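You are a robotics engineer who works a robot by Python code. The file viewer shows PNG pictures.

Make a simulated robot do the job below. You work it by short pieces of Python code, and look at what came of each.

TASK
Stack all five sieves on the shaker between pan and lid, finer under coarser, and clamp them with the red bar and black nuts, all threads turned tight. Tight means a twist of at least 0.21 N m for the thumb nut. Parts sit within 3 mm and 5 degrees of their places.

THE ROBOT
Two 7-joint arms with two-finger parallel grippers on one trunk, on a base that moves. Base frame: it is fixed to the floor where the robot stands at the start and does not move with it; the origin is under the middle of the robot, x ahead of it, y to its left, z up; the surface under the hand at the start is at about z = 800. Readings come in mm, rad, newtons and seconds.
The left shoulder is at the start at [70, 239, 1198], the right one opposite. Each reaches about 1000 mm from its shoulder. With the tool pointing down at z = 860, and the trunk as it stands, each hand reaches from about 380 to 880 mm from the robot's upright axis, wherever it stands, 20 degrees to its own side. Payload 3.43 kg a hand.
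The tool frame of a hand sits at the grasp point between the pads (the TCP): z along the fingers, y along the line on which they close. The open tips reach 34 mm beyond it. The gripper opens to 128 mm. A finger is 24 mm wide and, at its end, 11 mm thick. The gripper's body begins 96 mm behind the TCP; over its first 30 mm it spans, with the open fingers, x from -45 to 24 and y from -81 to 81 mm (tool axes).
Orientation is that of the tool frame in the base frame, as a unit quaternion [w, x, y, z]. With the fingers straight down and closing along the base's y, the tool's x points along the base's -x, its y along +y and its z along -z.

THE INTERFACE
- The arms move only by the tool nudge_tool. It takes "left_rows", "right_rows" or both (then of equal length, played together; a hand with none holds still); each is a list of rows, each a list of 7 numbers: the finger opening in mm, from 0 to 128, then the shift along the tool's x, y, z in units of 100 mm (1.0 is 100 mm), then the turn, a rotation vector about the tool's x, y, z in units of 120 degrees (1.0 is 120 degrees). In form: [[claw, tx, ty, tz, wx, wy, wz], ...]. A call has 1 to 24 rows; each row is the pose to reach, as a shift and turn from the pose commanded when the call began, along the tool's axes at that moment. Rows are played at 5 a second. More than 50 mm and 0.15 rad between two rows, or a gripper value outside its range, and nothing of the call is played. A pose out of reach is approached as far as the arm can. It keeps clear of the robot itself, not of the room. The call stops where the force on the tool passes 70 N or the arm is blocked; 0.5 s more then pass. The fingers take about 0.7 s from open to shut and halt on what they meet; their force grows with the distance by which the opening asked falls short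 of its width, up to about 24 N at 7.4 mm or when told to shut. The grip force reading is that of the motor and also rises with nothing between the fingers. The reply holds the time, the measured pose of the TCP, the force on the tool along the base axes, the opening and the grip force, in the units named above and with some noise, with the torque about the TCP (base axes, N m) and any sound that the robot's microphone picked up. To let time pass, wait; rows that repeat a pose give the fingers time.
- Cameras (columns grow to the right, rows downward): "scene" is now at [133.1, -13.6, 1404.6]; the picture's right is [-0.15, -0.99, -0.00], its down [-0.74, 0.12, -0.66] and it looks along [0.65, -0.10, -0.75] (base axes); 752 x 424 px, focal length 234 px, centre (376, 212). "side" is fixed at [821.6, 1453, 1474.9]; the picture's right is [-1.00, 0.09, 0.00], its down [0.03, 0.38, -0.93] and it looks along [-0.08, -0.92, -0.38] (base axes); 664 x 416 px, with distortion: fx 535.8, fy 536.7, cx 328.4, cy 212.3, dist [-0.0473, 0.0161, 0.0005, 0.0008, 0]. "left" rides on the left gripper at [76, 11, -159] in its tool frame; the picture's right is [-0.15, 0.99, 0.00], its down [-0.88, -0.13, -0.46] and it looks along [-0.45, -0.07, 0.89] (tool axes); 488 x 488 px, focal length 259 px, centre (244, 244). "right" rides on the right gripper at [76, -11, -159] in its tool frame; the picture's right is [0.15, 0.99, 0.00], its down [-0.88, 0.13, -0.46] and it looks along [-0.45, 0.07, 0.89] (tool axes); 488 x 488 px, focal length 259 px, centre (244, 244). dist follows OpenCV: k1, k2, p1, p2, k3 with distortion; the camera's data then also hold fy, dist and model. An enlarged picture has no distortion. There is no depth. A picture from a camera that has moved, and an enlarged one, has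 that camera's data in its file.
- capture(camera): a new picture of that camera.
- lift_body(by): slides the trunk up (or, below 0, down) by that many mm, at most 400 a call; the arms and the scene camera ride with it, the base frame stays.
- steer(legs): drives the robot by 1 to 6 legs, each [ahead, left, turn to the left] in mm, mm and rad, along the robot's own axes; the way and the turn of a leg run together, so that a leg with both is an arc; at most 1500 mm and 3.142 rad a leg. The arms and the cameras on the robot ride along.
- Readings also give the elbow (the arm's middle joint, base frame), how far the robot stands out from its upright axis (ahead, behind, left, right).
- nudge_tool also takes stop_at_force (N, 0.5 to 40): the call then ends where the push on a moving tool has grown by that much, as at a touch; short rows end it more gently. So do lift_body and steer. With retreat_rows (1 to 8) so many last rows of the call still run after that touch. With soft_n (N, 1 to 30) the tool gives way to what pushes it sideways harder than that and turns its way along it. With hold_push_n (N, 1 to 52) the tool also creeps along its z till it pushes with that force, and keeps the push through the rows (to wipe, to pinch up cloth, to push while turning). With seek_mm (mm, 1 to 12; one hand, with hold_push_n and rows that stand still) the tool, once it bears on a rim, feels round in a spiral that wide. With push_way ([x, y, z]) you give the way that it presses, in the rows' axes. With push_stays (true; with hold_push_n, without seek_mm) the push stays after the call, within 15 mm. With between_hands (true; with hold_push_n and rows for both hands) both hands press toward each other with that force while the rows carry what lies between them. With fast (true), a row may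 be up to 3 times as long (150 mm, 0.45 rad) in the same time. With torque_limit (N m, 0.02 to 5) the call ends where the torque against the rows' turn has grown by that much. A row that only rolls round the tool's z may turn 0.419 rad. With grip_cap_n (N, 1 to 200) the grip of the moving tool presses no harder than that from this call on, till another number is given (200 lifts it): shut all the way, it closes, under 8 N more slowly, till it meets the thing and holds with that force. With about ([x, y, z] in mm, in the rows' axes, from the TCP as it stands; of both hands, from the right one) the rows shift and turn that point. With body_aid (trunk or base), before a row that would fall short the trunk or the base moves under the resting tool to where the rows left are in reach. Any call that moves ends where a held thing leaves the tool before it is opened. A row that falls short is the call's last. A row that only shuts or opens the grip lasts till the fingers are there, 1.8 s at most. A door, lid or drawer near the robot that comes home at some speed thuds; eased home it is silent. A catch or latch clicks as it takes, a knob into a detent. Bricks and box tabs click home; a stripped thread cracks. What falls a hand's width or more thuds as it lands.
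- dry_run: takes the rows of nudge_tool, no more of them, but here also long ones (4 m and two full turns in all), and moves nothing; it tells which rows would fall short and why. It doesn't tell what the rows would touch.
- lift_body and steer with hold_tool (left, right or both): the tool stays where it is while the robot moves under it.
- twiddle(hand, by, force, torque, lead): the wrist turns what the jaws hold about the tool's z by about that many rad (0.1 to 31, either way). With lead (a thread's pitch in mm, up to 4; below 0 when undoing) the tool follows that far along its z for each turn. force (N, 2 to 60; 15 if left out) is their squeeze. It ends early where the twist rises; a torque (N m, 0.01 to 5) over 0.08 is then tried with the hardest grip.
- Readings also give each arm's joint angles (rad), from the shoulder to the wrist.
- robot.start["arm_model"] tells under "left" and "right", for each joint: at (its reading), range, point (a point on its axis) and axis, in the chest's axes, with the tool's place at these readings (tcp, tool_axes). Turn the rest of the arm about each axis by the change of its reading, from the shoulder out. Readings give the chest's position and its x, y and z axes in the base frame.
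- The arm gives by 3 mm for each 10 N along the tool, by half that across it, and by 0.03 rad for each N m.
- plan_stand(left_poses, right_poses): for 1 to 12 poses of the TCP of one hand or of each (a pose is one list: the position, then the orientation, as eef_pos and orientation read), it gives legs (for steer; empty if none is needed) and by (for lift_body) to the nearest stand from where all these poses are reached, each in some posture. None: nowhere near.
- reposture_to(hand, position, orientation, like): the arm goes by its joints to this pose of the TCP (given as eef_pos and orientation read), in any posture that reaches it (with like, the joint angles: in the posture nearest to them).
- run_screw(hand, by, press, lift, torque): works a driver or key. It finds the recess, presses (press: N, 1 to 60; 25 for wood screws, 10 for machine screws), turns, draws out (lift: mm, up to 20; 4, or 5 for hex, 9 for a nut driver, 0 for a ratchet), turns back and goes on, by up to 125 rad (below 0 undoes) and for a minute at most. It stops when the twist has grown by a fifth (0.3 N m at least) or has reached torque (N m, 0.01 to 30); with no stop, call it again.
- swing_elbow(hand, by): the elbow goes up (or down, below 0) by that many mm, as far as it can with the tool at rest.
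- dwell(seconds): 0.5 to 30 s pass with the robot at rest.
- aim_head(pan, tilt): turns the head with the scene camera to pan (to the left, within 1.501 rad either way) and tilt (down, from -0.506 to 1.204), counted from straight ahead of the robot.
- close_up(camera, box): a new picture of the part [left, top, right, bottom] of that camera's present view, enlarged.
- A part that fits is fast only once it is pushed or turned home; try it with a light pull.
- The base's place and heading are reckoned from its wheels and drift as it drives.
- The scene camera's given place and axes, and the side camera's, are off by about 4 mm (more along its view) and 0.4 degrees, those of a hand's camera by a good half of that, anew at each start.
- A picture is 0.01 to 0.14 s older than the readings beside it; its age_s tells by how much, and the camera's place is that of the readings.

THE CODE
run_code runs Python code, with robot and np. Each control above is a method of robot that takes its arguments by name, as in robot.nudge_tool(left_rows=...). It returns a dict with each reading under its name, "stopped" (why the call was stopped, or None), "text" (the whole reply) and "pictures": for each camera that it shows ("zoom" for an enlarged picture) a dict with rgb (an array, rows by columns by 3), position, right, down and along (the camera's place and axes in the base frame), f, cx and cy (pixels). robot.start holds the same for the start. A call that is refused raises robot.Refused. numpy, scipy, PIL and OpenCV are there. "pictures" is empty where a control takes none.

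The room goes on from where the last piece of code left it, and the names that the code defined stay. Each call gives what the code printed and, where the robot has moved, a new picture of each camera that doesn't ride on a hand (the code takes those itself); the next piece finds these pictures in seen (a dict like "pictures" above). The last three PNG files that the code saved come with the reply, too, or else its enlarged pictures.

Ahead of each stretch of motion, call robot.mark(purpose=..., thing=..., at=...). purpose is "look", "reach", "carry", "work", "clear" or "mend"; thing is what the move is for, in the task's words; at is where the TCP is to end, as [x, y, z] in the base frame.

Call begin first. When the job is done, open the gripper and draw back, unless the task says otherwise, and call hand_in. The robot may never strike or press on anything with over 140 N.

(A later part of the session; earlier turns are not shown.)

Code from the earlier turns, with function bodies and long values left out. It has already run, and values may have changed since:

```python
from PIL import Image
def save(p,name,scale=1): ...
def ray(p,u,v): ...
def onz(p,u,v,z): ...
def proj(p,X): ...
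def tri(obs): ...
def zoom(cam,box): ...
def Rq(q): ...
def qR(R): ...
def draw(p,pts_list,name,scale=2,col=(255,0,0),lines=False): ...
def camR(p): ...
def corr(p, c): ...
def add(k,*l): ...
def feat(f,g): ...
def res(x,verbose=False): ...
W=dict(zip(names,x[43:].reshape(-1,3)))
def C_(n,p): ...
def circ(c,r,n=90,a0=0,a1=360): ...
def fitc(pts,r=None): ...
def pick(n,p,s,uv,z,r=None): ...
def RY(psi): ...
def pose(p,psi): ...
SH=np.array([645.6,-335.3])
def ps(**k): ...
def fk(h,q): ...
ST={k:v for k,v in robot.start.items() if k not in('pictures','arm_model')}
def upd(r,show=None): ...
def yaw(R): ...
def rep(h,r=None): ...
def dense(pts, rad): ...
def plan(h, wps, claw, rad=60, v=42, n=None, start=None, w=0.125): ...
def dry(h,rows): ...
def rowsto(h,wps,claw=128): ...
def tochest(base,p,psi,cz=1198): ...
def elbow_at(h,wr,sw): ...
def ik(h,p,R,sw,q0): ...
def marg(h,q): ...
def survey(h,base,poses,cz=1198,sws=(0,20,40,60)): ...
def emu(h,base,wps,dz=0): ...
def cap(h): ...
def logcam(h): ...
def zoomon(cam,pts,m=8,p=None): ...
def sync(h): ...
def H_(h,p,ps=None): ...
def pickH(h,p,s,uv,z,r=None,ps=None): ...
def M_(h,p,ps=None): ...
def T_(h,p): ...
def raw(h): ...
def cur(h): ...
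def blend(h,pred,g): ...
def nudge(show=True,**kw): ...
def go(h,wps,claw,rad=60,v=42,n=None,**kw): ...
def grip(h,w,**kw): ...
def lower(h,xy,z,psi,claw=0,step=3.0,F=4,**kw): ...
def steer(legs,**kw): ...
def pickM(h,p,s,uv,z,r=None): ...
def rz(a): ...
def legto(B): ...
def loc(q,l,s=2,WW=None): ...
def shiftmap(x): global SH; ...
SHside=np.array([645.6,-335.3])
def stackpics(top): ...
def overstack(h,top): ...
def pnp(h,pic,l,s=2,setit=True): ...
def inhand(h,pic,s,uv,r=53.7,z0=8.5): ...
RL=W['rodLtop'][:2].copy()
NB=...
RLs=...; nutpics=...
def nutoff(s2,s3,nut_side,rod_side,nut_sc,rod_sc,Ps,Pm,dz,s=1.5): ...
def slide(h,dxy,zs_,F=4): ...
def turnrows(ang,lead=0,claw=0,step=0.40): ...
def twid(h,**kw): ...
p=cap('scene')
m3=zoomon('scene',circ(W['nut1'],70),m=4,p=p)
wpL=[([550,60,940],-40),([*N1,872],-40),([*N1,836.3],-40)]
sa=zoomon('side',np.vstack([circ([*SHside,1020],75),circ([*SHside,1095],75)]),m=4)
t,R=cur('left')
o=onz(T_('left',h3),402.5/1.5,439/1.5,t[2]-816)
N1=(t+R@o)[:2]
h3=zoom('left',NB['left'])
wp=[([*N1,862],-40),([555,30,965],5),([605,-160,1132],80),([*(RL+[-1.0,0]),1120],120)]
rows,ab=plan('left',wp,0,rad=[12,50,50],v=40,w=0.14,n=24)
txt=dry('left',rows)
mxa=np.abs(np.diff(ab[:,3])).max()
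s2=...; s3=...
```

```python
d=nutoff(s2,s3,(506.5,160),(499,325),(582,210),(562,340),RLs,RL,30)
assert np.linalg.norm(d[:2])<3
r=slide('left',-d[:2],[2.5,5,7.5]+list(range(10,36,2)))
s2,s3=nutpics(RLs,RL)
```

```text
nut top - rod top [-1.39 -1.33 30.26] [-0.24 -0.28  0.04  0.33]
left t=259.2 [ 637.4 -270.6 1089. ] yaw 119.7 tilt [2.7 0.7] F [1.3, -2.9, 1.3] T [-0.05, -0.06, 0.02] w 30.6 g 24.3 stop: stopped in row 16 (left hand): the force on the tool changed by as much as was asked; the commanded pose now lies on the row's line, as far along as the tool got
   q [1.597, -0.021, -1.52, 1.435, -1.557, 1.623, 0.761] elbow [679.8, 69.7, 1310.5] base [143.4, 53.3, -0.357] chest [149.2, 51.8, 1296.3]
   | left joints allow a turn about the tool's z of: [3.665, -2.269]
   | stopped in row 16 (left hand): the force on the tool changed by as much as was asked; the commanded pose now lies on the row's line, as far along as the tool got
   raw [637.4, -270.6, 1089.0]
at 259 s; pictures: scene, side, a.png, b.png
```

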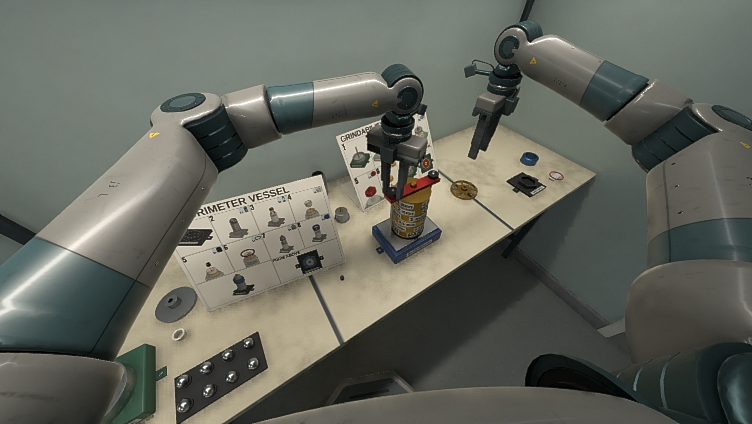

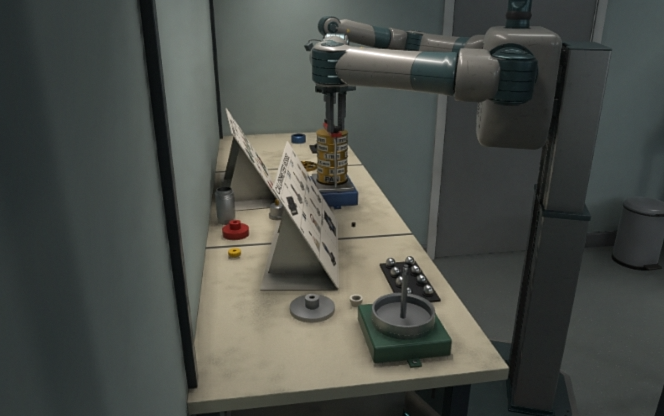

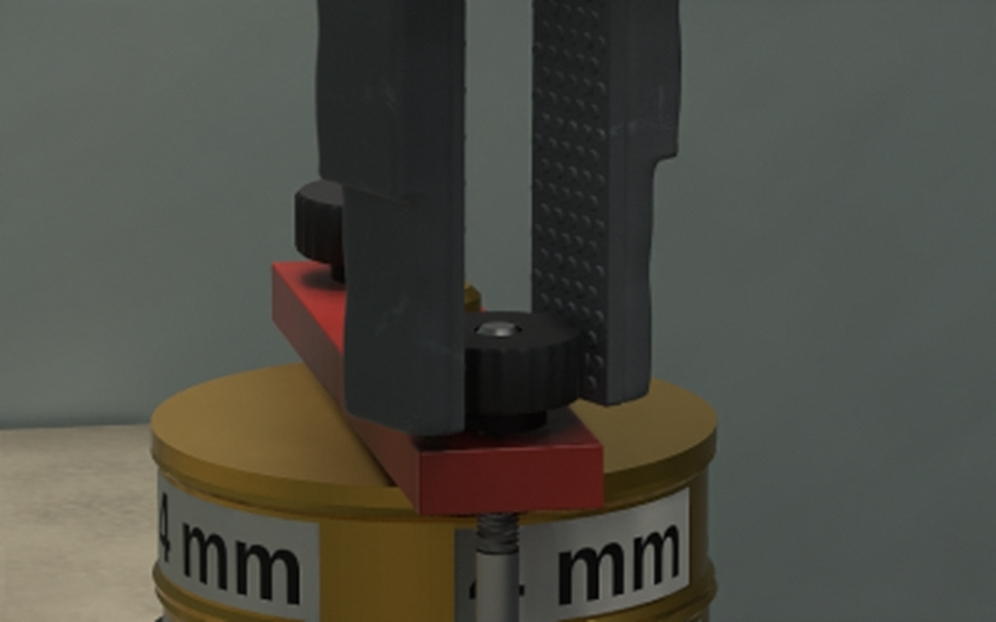

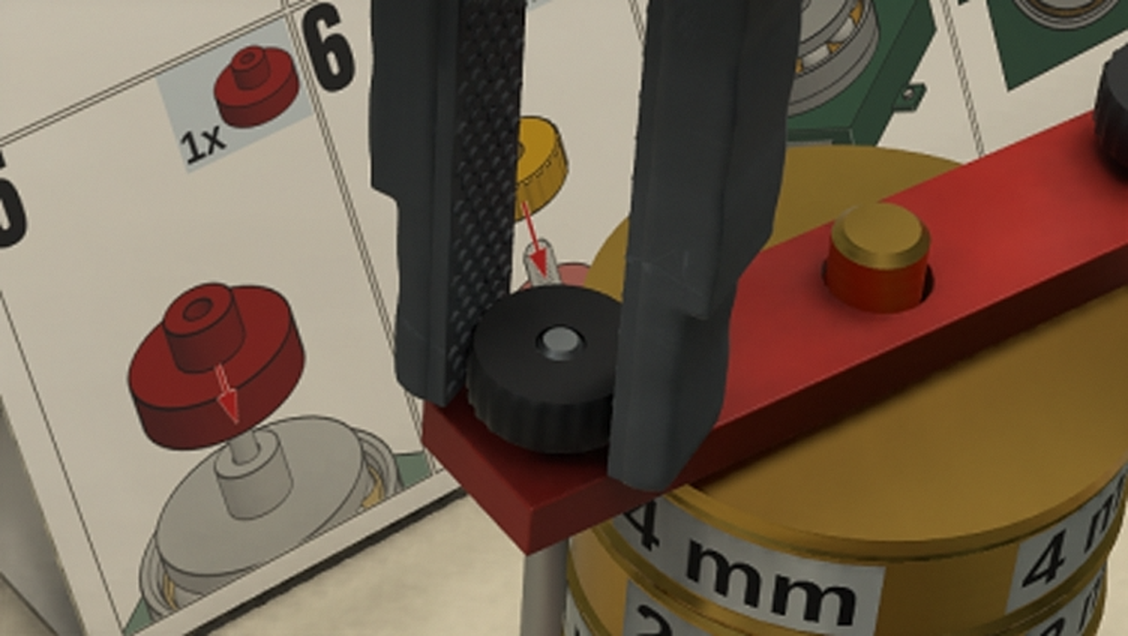

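```python
robot.mark(purpose='work',thing='black nut (left)',at=[float(RL[0]),float(RL[1]),1084])
r=nudge(left_rows=turnrows(3.55),hold_push_n=3,torque_limit=0.15)
tot=3.55
def back(h,ang,dxyz=(0,0,0)):
    grip(h,41)
    return nudge(**{h+'_rows':turnrows(-ang,claw=41)})
if not r['stopped']:
    r=back('left',5.6)
    h3=zoom('left',NB['left']); t,R=cur('left')
    z_=dict(h3); z_['rgb']=(255*(h3['rgb']/255.)**0.6).astype(np.uint8)
    draw(T_('left',z_),[circ([0,0,t[2]-1068.3],15.6,24),circ([0,0,t[2]-1069.1],3,12)],'c.png',1.5)
s2,s3=nutpics(RLs,RL)
```

```text
left t=262.3 [ 637.6 -270.2 1088.6] yaw -83.4 tilt [-2.7 -3. ] F [1.0, -3.4, 2.5] T [-0.04, -0.01, 0.06] w 30.6 g 23.8 stop: None
   q [1.592, -0.017, -1.513, 1.436, -1.562, 1.625, -2.784] elbow [680.0, 68.9, 1307.2] base [143.4, 53.3, -0.359] chest [149.0, 51.6, 1296.4]
   | left joints allow a turn about the tool's z of: [0.175, -5.76]
   raw [637.6, -270.2, 1088.6]
left t=263.7 [ 636.65 -270.2  1088.04] yaw -83.4 tilt [-2.3 -1.5] F [-0.5, 0.3, 0.2] T [-0.01, -0.03, 0.01] w 40.7 g 0.0 stop: None
   q [1.592, -0.019, -1.515, 1.435, -1.56, 1.627, -2.784] elbow [677.1, 69.4, 1305.9] base [143.4, 53.4, -0.357] chest [148.9, 52.3, 1296.3]
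   | left joints allow a turn about the tool's z of: [0.175, -5.76]
   raw [634.9, -270.2, 1087.0]
left t=267.3 [ 636.74 -270.24 1087.64] yaw -122.5 tilt [-2.4 -0.7] F [0.9, -0.5, 0.1] T [0.01, -0.02, 0.0] w 40.7 g 0.0 stop: None
   q [1.6, -0.019, -1.538, 1.433, -1.55, 1.607, 2.813] elbow [678.3, 66.3, 1312.6] base [143.4, 53.3, -0.359] chest [150.3, 52.3, 1299.1]
   | left joints allow a turn about the tool's z of: [5.76, -0.175]
   raw [636.9, -270.3, 1086.9]
at 267 s; pictures: scene, side, c.png, a.png, b.png
```

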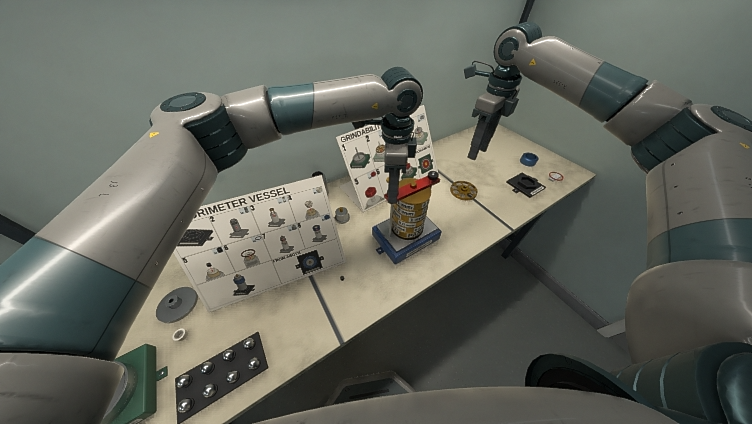

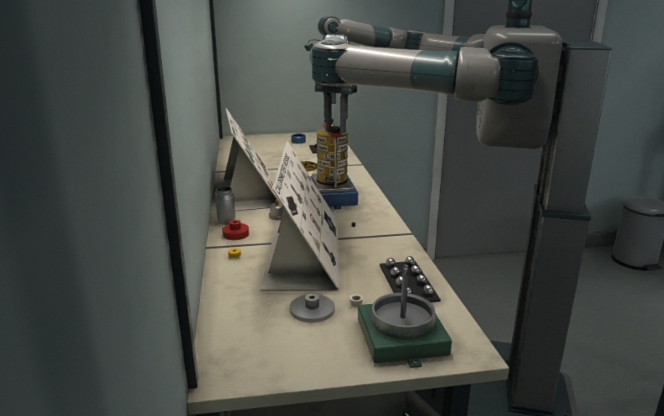

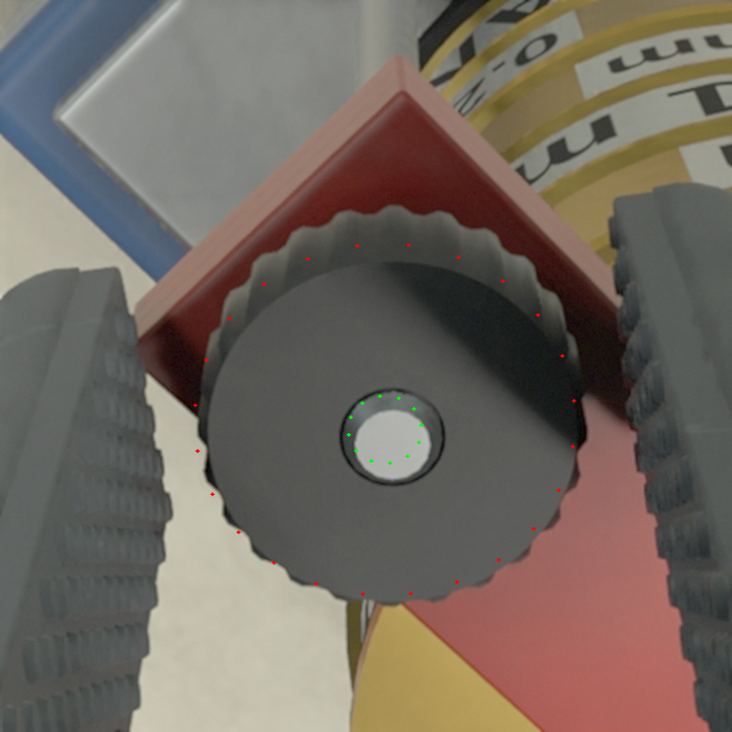

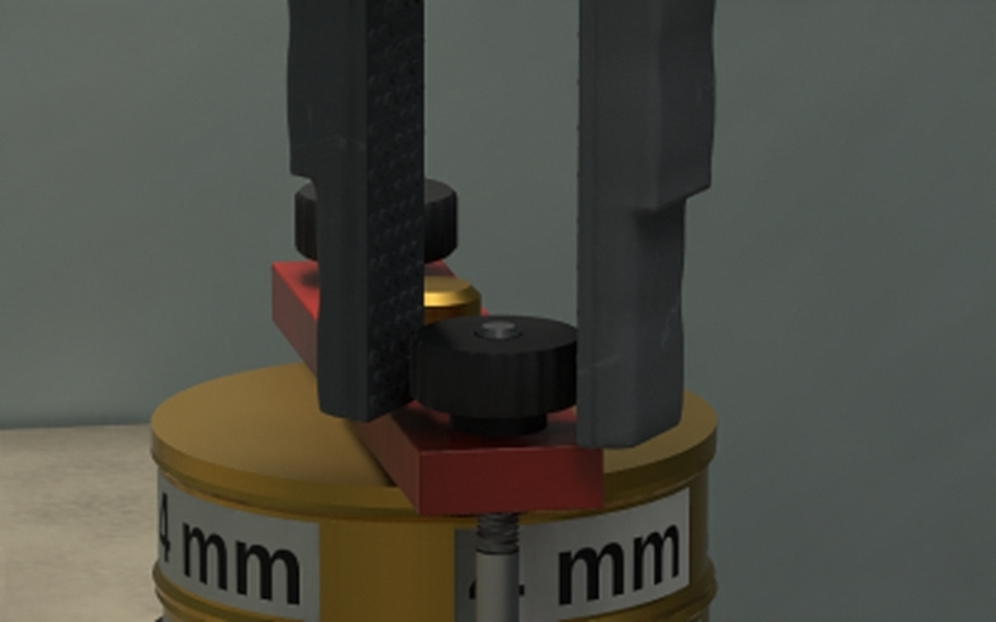

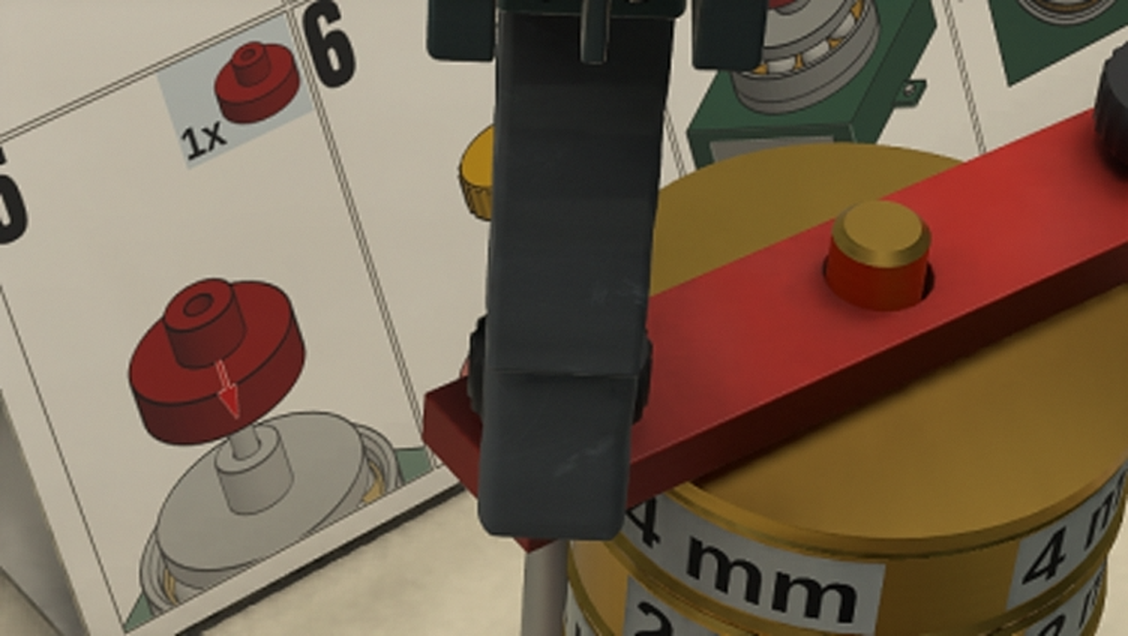

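```python
r=nudge(left_rows=[[41,-0.011,0.004,-0.008,0,0,0],[0,-0.011,0.004,-0.008,0,0,0]])
def stroke(h,ang,tl=0.25,step=0.40):
    try:
        return nudge(**{h+'_rows':turnrows(ang,lead=1.25,step=step)},torque_limit=tl),False
    except robot.Refused as e:
        print('refused',e); return nudge(**{h+'_rows':turnrows(ang,step=step)},hold_push_n=1,torque_limit=tl),True
r,hp=stroke('left',5.6); tot+=5.6
if not r['stopped']:
    r=back('left',5.6); r=grip('left',0); r,hp=stroke('left',5.6); tot+=5.6
s2,s3=nutpics(RLs,RL)
h3=zoom('left',NB['left']); t,R=cur('left')
z_=dict(h3); z_['rgb']=(255*(h3['rgb']/255.)**0.6).astype(np.uint8)
draw(T_('left',z_),[circ([0,0,21],15.6,24),circ([0,0,t[2]-1069.1],3,12)],'c.png',1.5)
```

```text
left t=268.0 [ 636.56 -271.11 1088.22] yaw -122.6 tilt [-1.  -0.1] F [-0.3, 1.3, -0.4] T [0.03, 0.0, 0.02] w 30.6 g 24.3 stop: None
   q [1.6, -0.023, -1.538, 1.431, -1.55, 1.609, 2.813] elbow [679.0, 66.1, 1312.5] base [143.4, 53.3, -0.357] chest [150.5, 52.6, 1299.1]
   | left joints allow a turn about the tool's z of: [5.76, -0.175]
   raw [636.7, -270.6, 1087.8]
left t=271.6 [ 636.43 -270.96 1086.75] yaw -83.4 tilt [-0.7  1.9] F [-0.6, 4.0, -0.1] T [0.02, 0.0, 0.03] w 30.6 g 23.9 stop: None
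   q [1.588, -0.024, -1.525, 1.428, -1.562, 1.621, -2.787] elbow [677.9, 64.4, 1308.0] base [143.4, 53.4, -0.357] chest [150.1, 53.1, 1299.2]
   | left joints allow a turn about the tool's z of: [0.175, -5.76]
   raw [636.2, -270.7, 1086.1]
left t=272.3 [ 636.56 -271.22 1086.84] yaw -83.5 tilt [-0.6  3.2] F [-1.0, 1.0, 0.8] T [0.0, 0.03, 0.04] w 41.0 g 0.2 stop: None
   q [1.59, -0.026, -1.524, 1.424, -1.56, 1.623, -2.793] elbow [679.8, 66.5, 1309.2] base [143.5, 53.2, -0.359] chest [150.1, 51.6, 1298.6]
   | left joints allow a turn about the tool's z of: [0.175, -5.76]
   raw [636.8, -271.7, 1087.0]
left t=275.8 [ 636.58 -271.07 1086.55] yaw -122.6 tilt [0.2 2.4] F [0.8, 0.2, -0.6] T [0.01, 0.04, 0.04] w 41.0 g 0.1 stop: None
   q [1.595, -0.021, -1.532, 1.435, -1.56, 1.611, 2.813] elbow [680.0, 66.4, 1311.1] base [143.4, 53.3, -0.359] chest [150.1, 51.8, 1298.6]
   | left joints allow a turn about the tool's z of: [5.76, -0.175]
   raw [636.6, -270.8, 1086.0]
left t=276.5 [ 636.58 -270.94 1086.42] yaw -122.6 tilt [1.4 2.2] F [1.3, -1.3, -0.2] T [-0.02, -0.02, 0.0] w 30.0 g 24.1 stop: None
   q [1.595, -0.021, -1.532, 1.436, -1.559, 1.613, 2.815] elbow [680.0, 66.4, 1311.1] base [143.5, 53.3, -0.359] chest [150.5, 51.5, 1298.6]
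   | left joints allow a turn about the tool's z of: [5.76, -0.175]
   raw [636.6, -270.7, 1086.2]
left t=280.0 [ 636.45 -270.65 1085.03] yaw -83.5 tilt [2.4 2. ] F [0.7, -0.4, 0.0] T [-0.04, -0.03, 0.04] w 30.0 g 23.8 stop: None
   q [1.588, -0.021, -1.525, 1.435, -1.566, 1.618, -2.782] elbow [679.0, 68.2, 1307.1] base [143.4, 53.3, -0.359] chest [149.8, 52.0, 1298.0]
   | left joints allow a turn about the tool's z of: [0.175, -5.76]
   raw [636.2, -270.1, 1084.5]
at 280 s; pictures: scene, side, a.png, b.png, c.png
```

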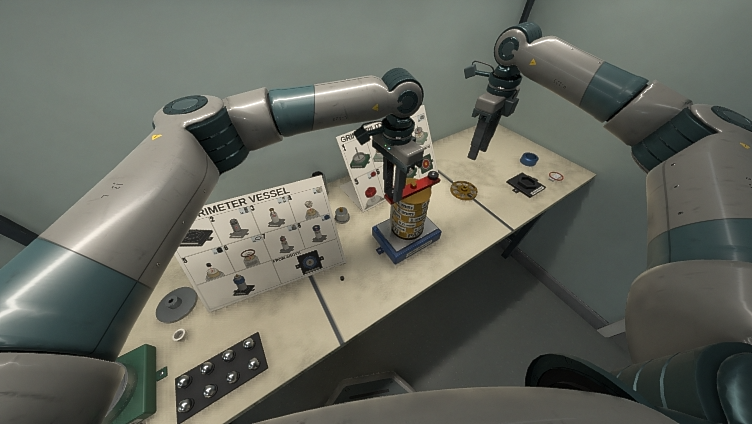

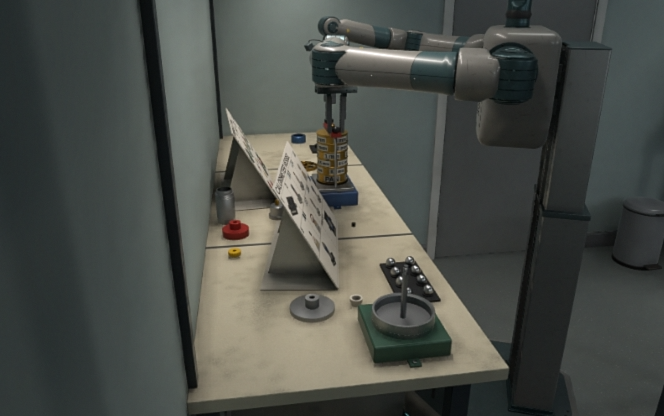

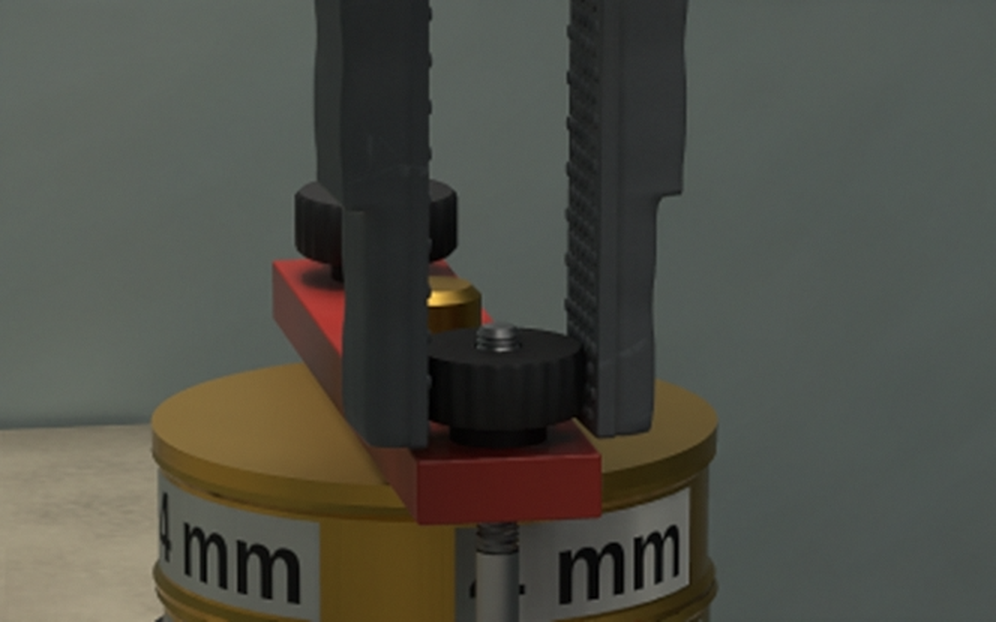

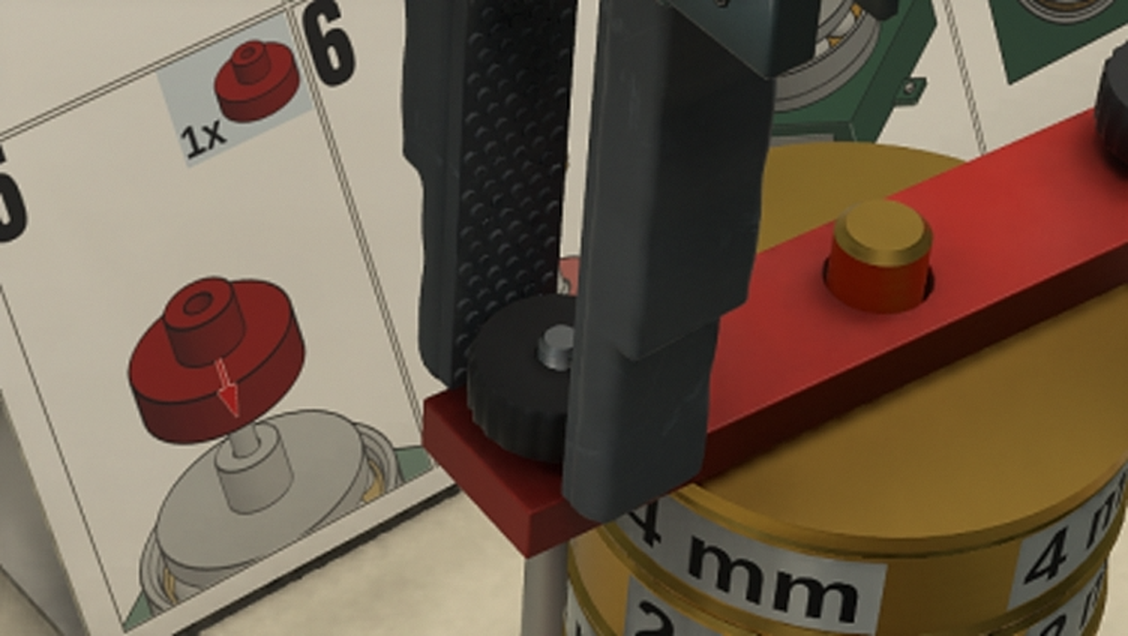

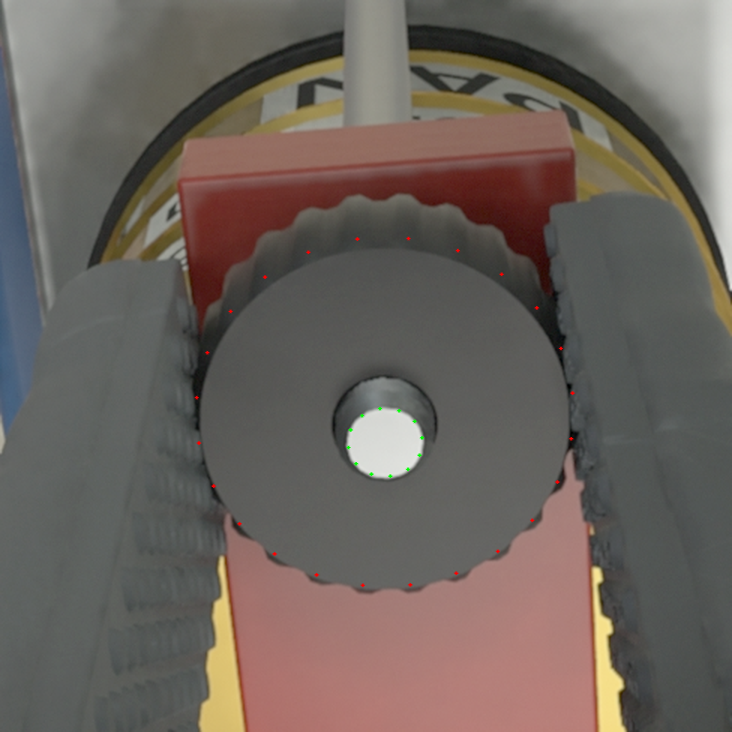

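```python
r=back('left',5.6); r=grip('left',0); r,hp=stroke('left',5.6,tl=0.2); tot+=5.6
if not r['stopped']:
    r=back('left',5.6); r=grip('left',0)
    r,hp=stroke('left',5.6,tl=0.15,step=0.25)
s2,s3=nutpics(RLs,RL)
h3=zoom('left',NB['left']); t,R=cur('left')
z_=dict(h3); z_['rgb']=(255*(h3['rgb']/255.)**0.6).astype(np.uint8)
draw(T_('left',z_),[circ([0,0,21],15.6,24),circ([0,0,t[2]-1069.1],3,12)],'c.png',1.5)
```

```text
left t=280.7 [ 636.15 -270.67 1085.37] yaw -83.5 tilt [2.9 2.9] F [-0.2, 0.1, -0.4] T [0.02, 0.0, 0.0] w 41.5 g 0.0 stop: None
   q [1.59, -0.023, -1.525, 1.433, -1.564, 1.62, -2.784] elbow [678.5, 68.1, 1310.8] base [143.4, 53.3, -0.359] chest [148.9, 51.8, 1299.5]
   | left joints allow a turn about the tool's z of: [0.175, -5.76]
   raw [635.6, -270.7, 1086.0]
left t=284.2 [ 636.13 -270.85 1085.9 ] yaw -122.6 tilt [1.6 2.5] F [0.4, 0.3, -0.3] T [-0.04, 0.04, 0.0] w 41.5 g 0.0 stop: None
   q [1.604, -0.021, -1.541, 1.433, -1.546, 1.602, 2.813] elbow [680.0, 68.0, 1312.2] base [143.4, 53.3, -0.359] chest [149.8, 52.5, 1296.7]
   | left joints allow a turn about the tool's z of: [5.76, -0.175]
   raw [636.1, -271.2, 1086.9]
left t=284.9 [ 636.26 -271.01 1086.25] yaw -122.6 tilt [0.1 1.9] F [0.6, 0.2, -0.2] T [-0.02, 0.06, 0.02] w 30.8 g 24.3 stop: None
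   q [1.604, -0.023, -1.541, 1.429, -1.545, 1.604, 2.812] elbow [678.8, 66.9, 1311.6] base [143.4, 53.3, -0.357] chest [149.7, 52.5, 1296.7]
   | left joints allow a turn about the tool's z of: [5.76, -0.175]
   raw [636.5, -271.3, 1086.9]
left t=288.5 [ 636.35 -270.83 1085.02] yaw -83.5 tilt [0.1 0.2] F [1.4, -1.5, 0.3] T [-0.05, 0.0, 0.02] w 30.8 g 24.3 stop: None
   q [1.59, -0.019, -1.524, 1.433, -1.562, 1.614, -2.787] elbow [681.7, 64.9, 1306.2] base [143.4, 53.3, -0.359] chest [150.0, 52.2, 1296.7]
   | left joints allow a turn about the tool's z of: [0.175, -5.76]
   raw [636.5, -270.5, 1084.8]
left t=289.0 [ 636.64 -270.96 1085.12] yaw -83.6 tilt [ 0.1 -0.8] F [-0.2, -0.1, -0.1] T [0.02, -0.01, -0.03] w 40.5 g 0.0 stop: None
   q [1.59, -0.021, -1.524, 1.435, -1.56, 1.614, -2.789] elbow [681.7, 64.9, 1306.2] base [143.4, 53.3, -0.357] chest [149.6, 52.5, 1296.7]
   | left joints allow a turn about the tool's z of: [0.175, -5.76]
   raw [637.2, -271.2, 1085.3]
left t=292.6 [ 636.94 -270.9  1085.01] yaw -122.6 tilt [1.  0.7] F [0.0, 0.6, -0.7] T [0.0, 0.0, 0.01] w 40.5 g 0.0 stop: None
   q [1.595, -0.021, -1.534, 1.433, -1.557, 1.611, 2.813] elbow [679.9, 68.0, 1307.2] base [143.4, 53.3, -0.359] chest [149.8, 52.4, 1296.9]
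   | left joints allow a turn about the tool's z of: [5.76, -0.175]
   raw [637.5, -270.8, 1084.8]
left t=293.1 [ 636.61 -270.76 1084.51] yaw -122.6 tilt [1.5 1.8] F [-1.1, 0.0, 0.3] T [-0.01, 0.05, 0.02] w 30.8 g 23.9 stop: None
   q [1.595, -0.023, -1.534, 1.431, -1.557, 1.611, 2.813] elbow [679.9, 68.0, 1307.2] base [143.4, 53.3, -0.359] chest [149.7, 52.4, 1296.9]
   | left joints allow a turn about the tool's z of: [5.76, -0.175]
   raw [636.0, -270.5, 1083.6]
left t=297.7 [ 636.6 -270.1 1083. ] yaw 34.1 tilt [ 0. -0.] F [2.3, -0.8, 0.6] T [0.01, -0.07, -0.15] w 30.8 g 24.2 stop: stopped in row 16 (left hand): the torque grew by the amount asked; the commanded pose is now the measured one
   q [1.59, -0.019, -1.529, 1.436, -1.562, 1.613, -0.731] elbow [677.2, 66.7, 1307.2] base [143.5, 53.3, -0.359] chest [150.2, 52.2, 1296.9]
   | left joints allow a turn about the tool's z of: [2.269, -3.665]
   | stopped in row 16 (left hand): the torque grew by the amount asked; the commanded pose is now the measured one
   raw [636.6, -270.1, 1083.0]
at 298 s; pictures: scene, side, a.png, b.png, c.png
```

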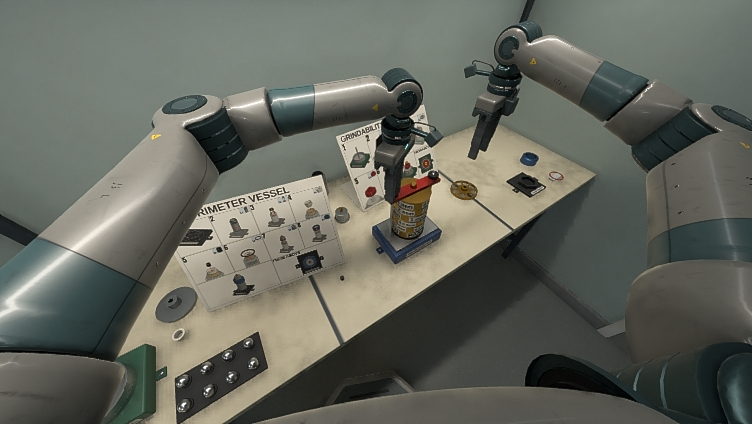

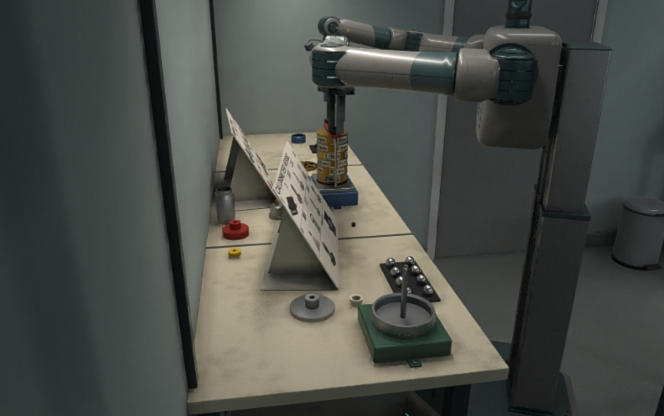

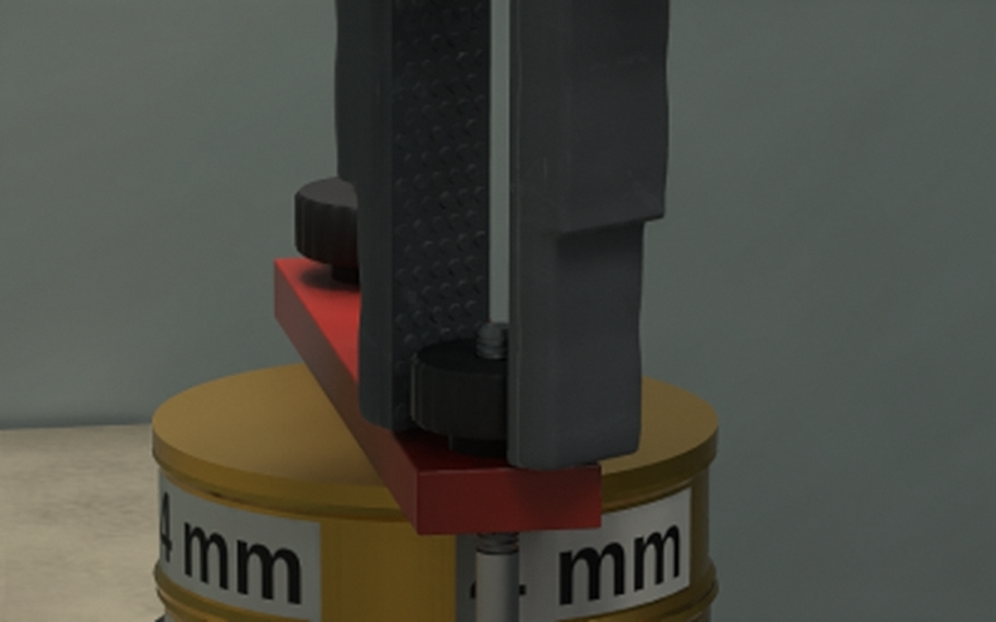

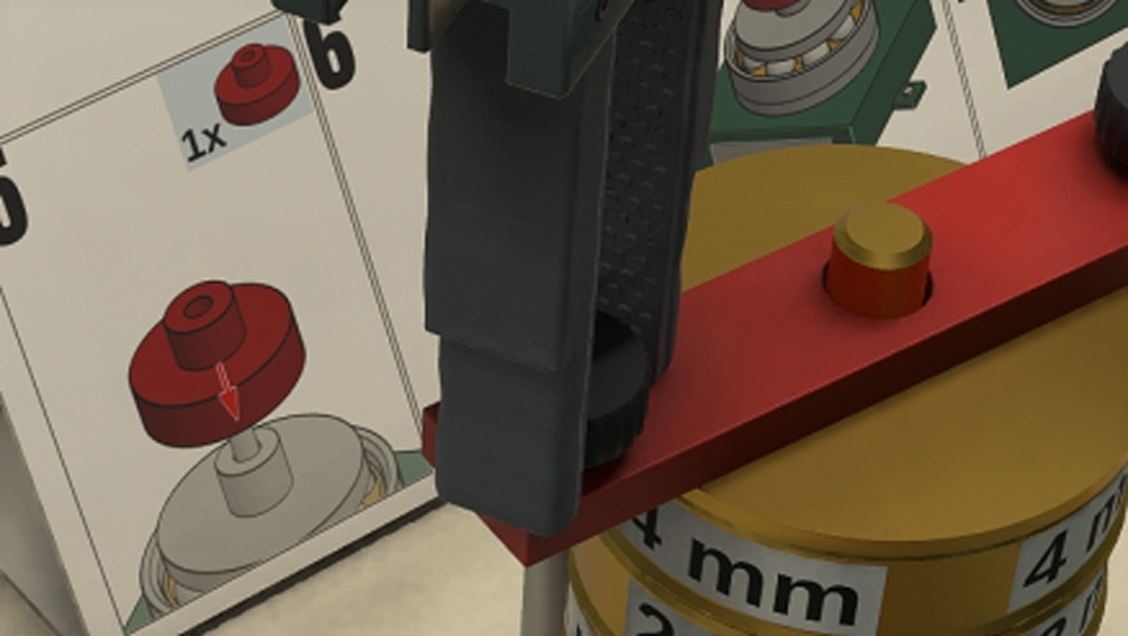

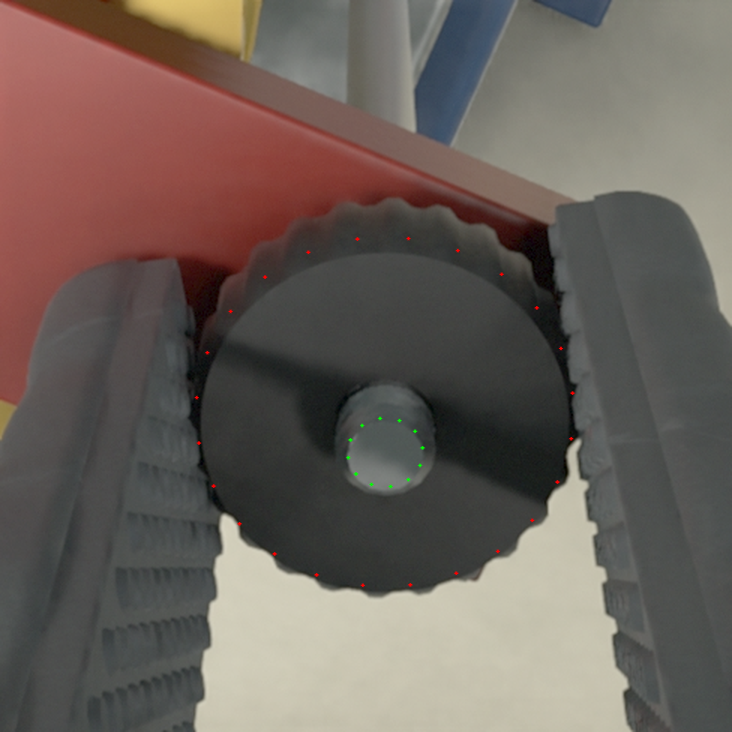

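```python
def knurl(h,pic=None,c=(-0.8,0),z=None):
    pic=pic or zoom(h,NB[h]); return (255*(pic['rgb']/255.)**0.6).astype(np.uint8)
K=[knurl('left',h3)]
def tighten(h,ang,n=6):
    rows=[[0,0,0,0,0,0,float(ang*(i+1)/n/np.radians(120))] for i in range(n)]
    return nudge(**{h+'_rows':rows},torque_limit=0.7)
r=tighten('left',0.2); K.append(knurl('left'))
Image.fromarray(np.hstack(K)).resize((1464,732),Image.LANCZOS).save('a.png')
```

```text
left t=299.3 [ 636.63 -270.1  1083.  ] yaw 23.0 tilt [-0.1  0.7] F [-1.6, 0.0, 0.8] T [-0.03, 0.0, 0.13] w 30.8 g 24.0 stop: None
   q [1.59, -0.021, -1.529, 1.431, -1.562, 1.613, -0.92] elbow [677.2, 66.7, 1307.2] base [143.4, 53.3, -0.359] chest [149.5, 52.6, 1296.9]
   | left joints allow a turn about the tool's z of: [1.92, -3.84]
   raw [636.7, -270.1, 1083.0]
at 299 s; pictures: scene, side, a.png
```

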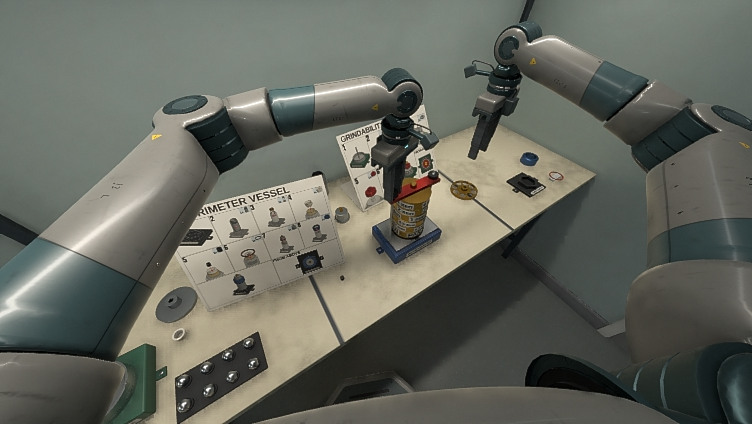

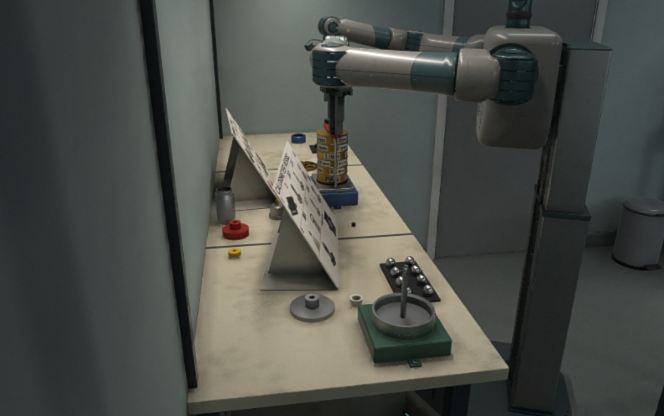

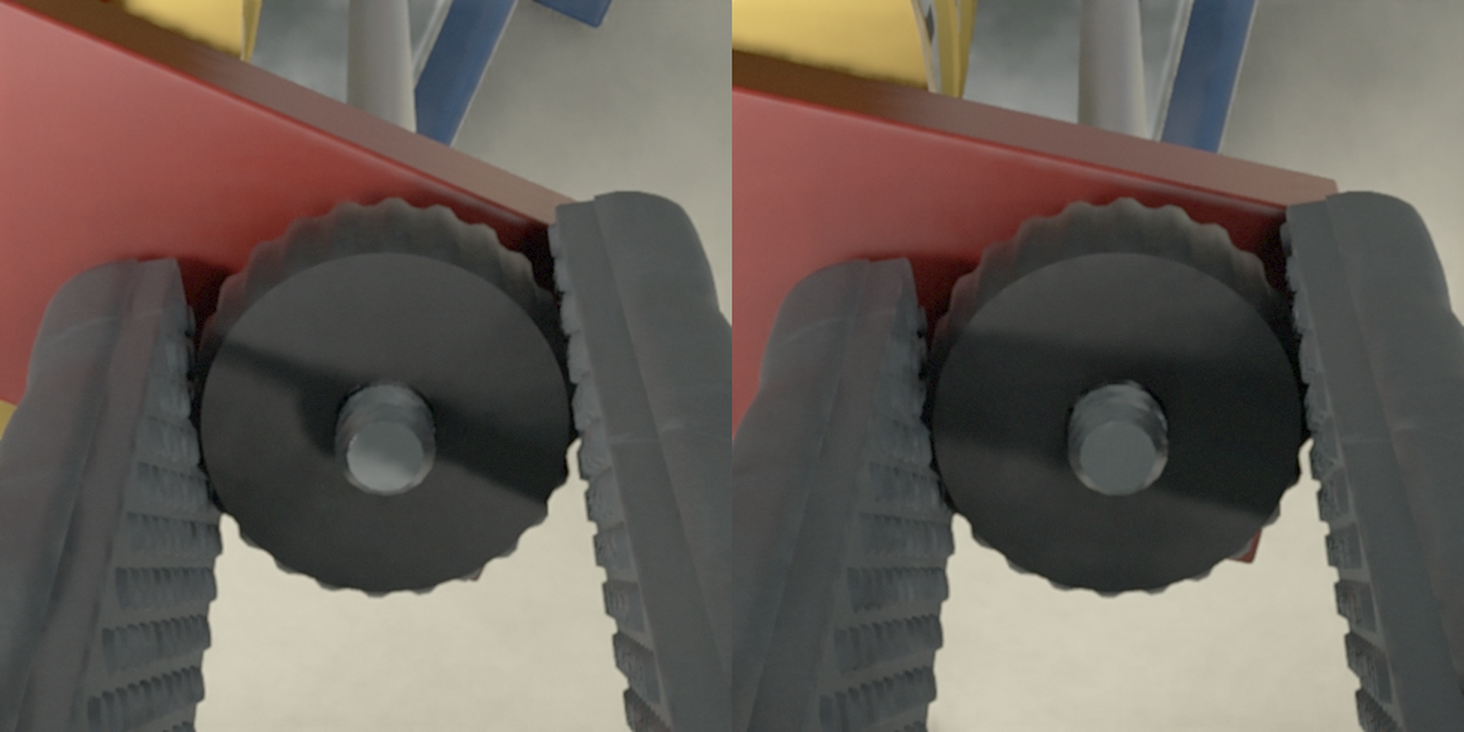

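```python
r=tighten('left',0.6,n=7); K.append(knurl('left'))
Image.fromarray(np.hstack(K[-2:])).resize((1464,732),Image.LANCZOS).save('a.png')
```

```text
left t=301.2 [ 636.62 -270.1  1082.97] yaw -11.2 tilt [-0.   1.1] F [1.9, -2.3, 0.2] T [0.14, -0.12, 0.16] w 30.8 g 24.4 stop: None
   q [1.59, -0.021, -1.527, 1.436, -1.564, 1.614, -1.518] elbow [677.2, 66.7, 1307.2] base [143.4, 53.3, -0.359] chest [150.1, 52.2, 1296.9]
   | left joints allow a turn about the tool's z of: [1.396, -4.538]
   raw [636.6, -270.1, 1082.9]
at 301 s; pictures: scene, side, a.png
```

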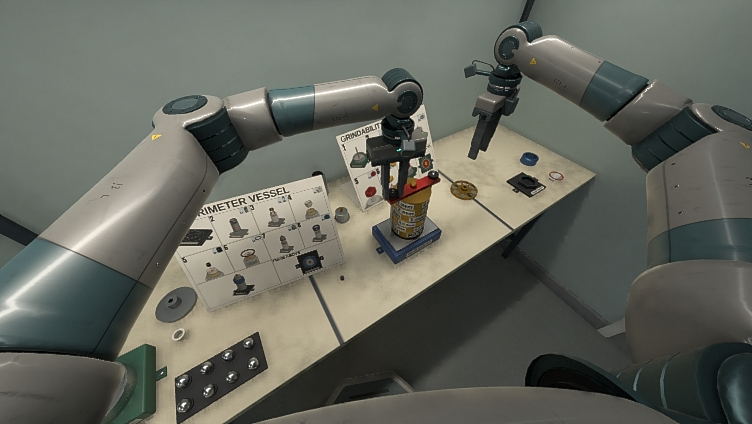

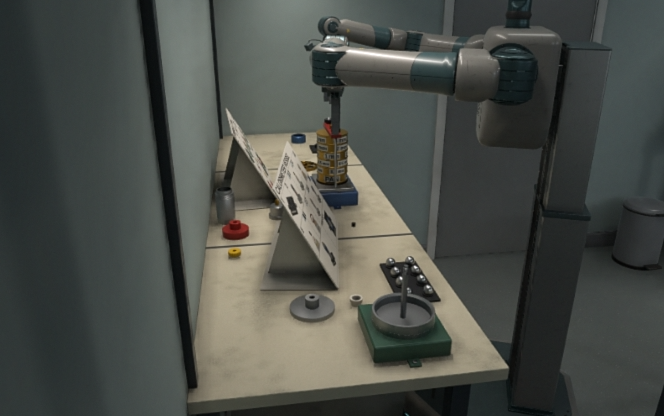

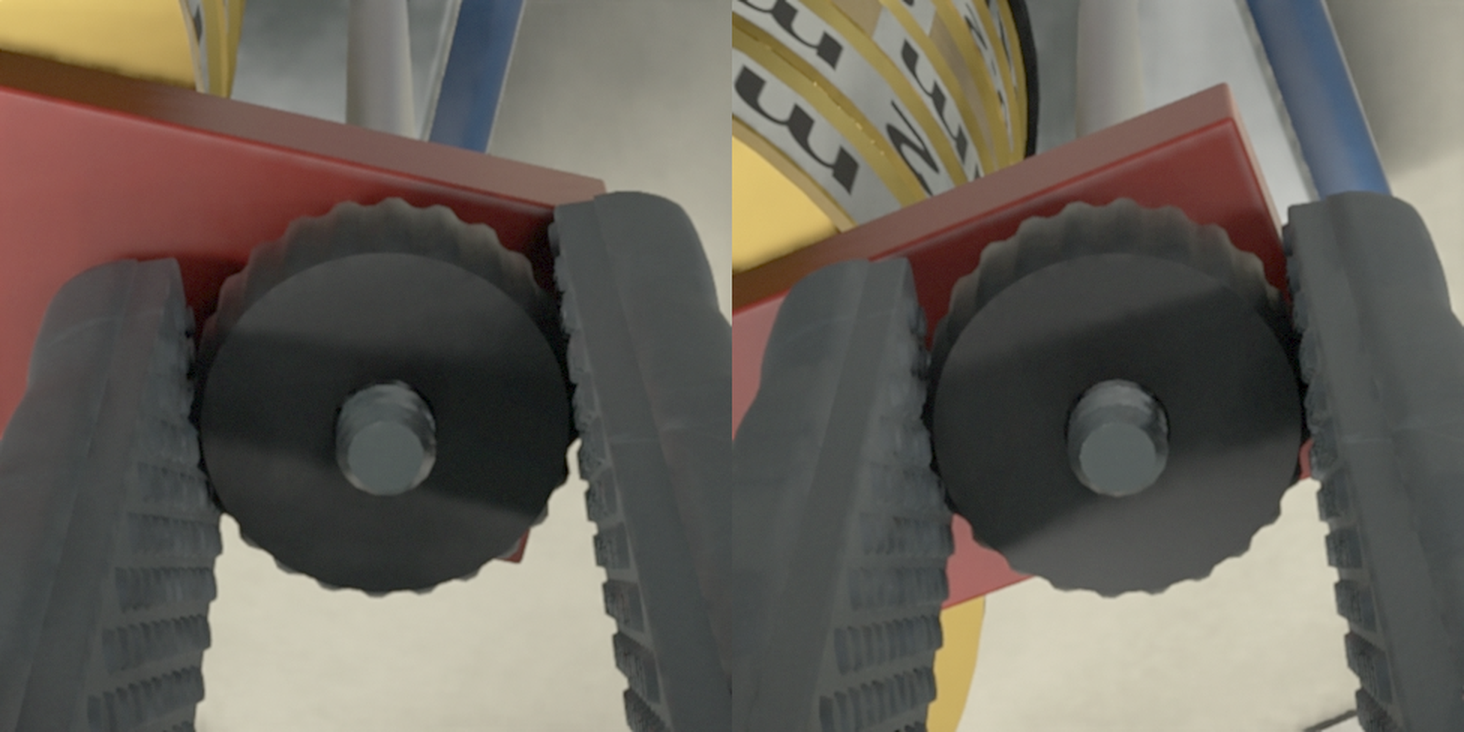

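```python
def tighten(h,ang,n=6,tl=0.7):
    rows=[[0,0,0,float(ang*(i+1)/n/2/np.pi*1.25/100),0,0,float(ang*(i+1)/n/np.radians(120))] for i in range(n)]
    return nudge(**{h+'_rows':rows},torque_limit=tl)
r=tighten('left',1.25,n=14,tl=0.18); K.append(knurl('left'))
Image.fromarray(np.hstack(K[-2:])).resize((1464,732),Image.LANCZOS).save('a.png')
```

```text
left t=304.8 [ 636.68 -269.99 1082.71] yaw -82.7 tilt [-0.   0.7] F [-1.6, 1.4, -0.2] T [-0.07, -0.03, 0.25] w 30.2 g 23.8 stop: None
   q [1.588, -0.021, -1.527, 1.431, -1.564, 1.616, -2.77] elbow [682.2, 66.3, 1305.3] base [143.4, 53.3, -0.359] chest [149.4, 52.6, 1296.9]
   | left joints allow a turn about the tool's z of: [0.175, -5.76]
   raw [636.8, -269.8, 1082.7]
at 305 s; pictures: scene, side, a.png
```

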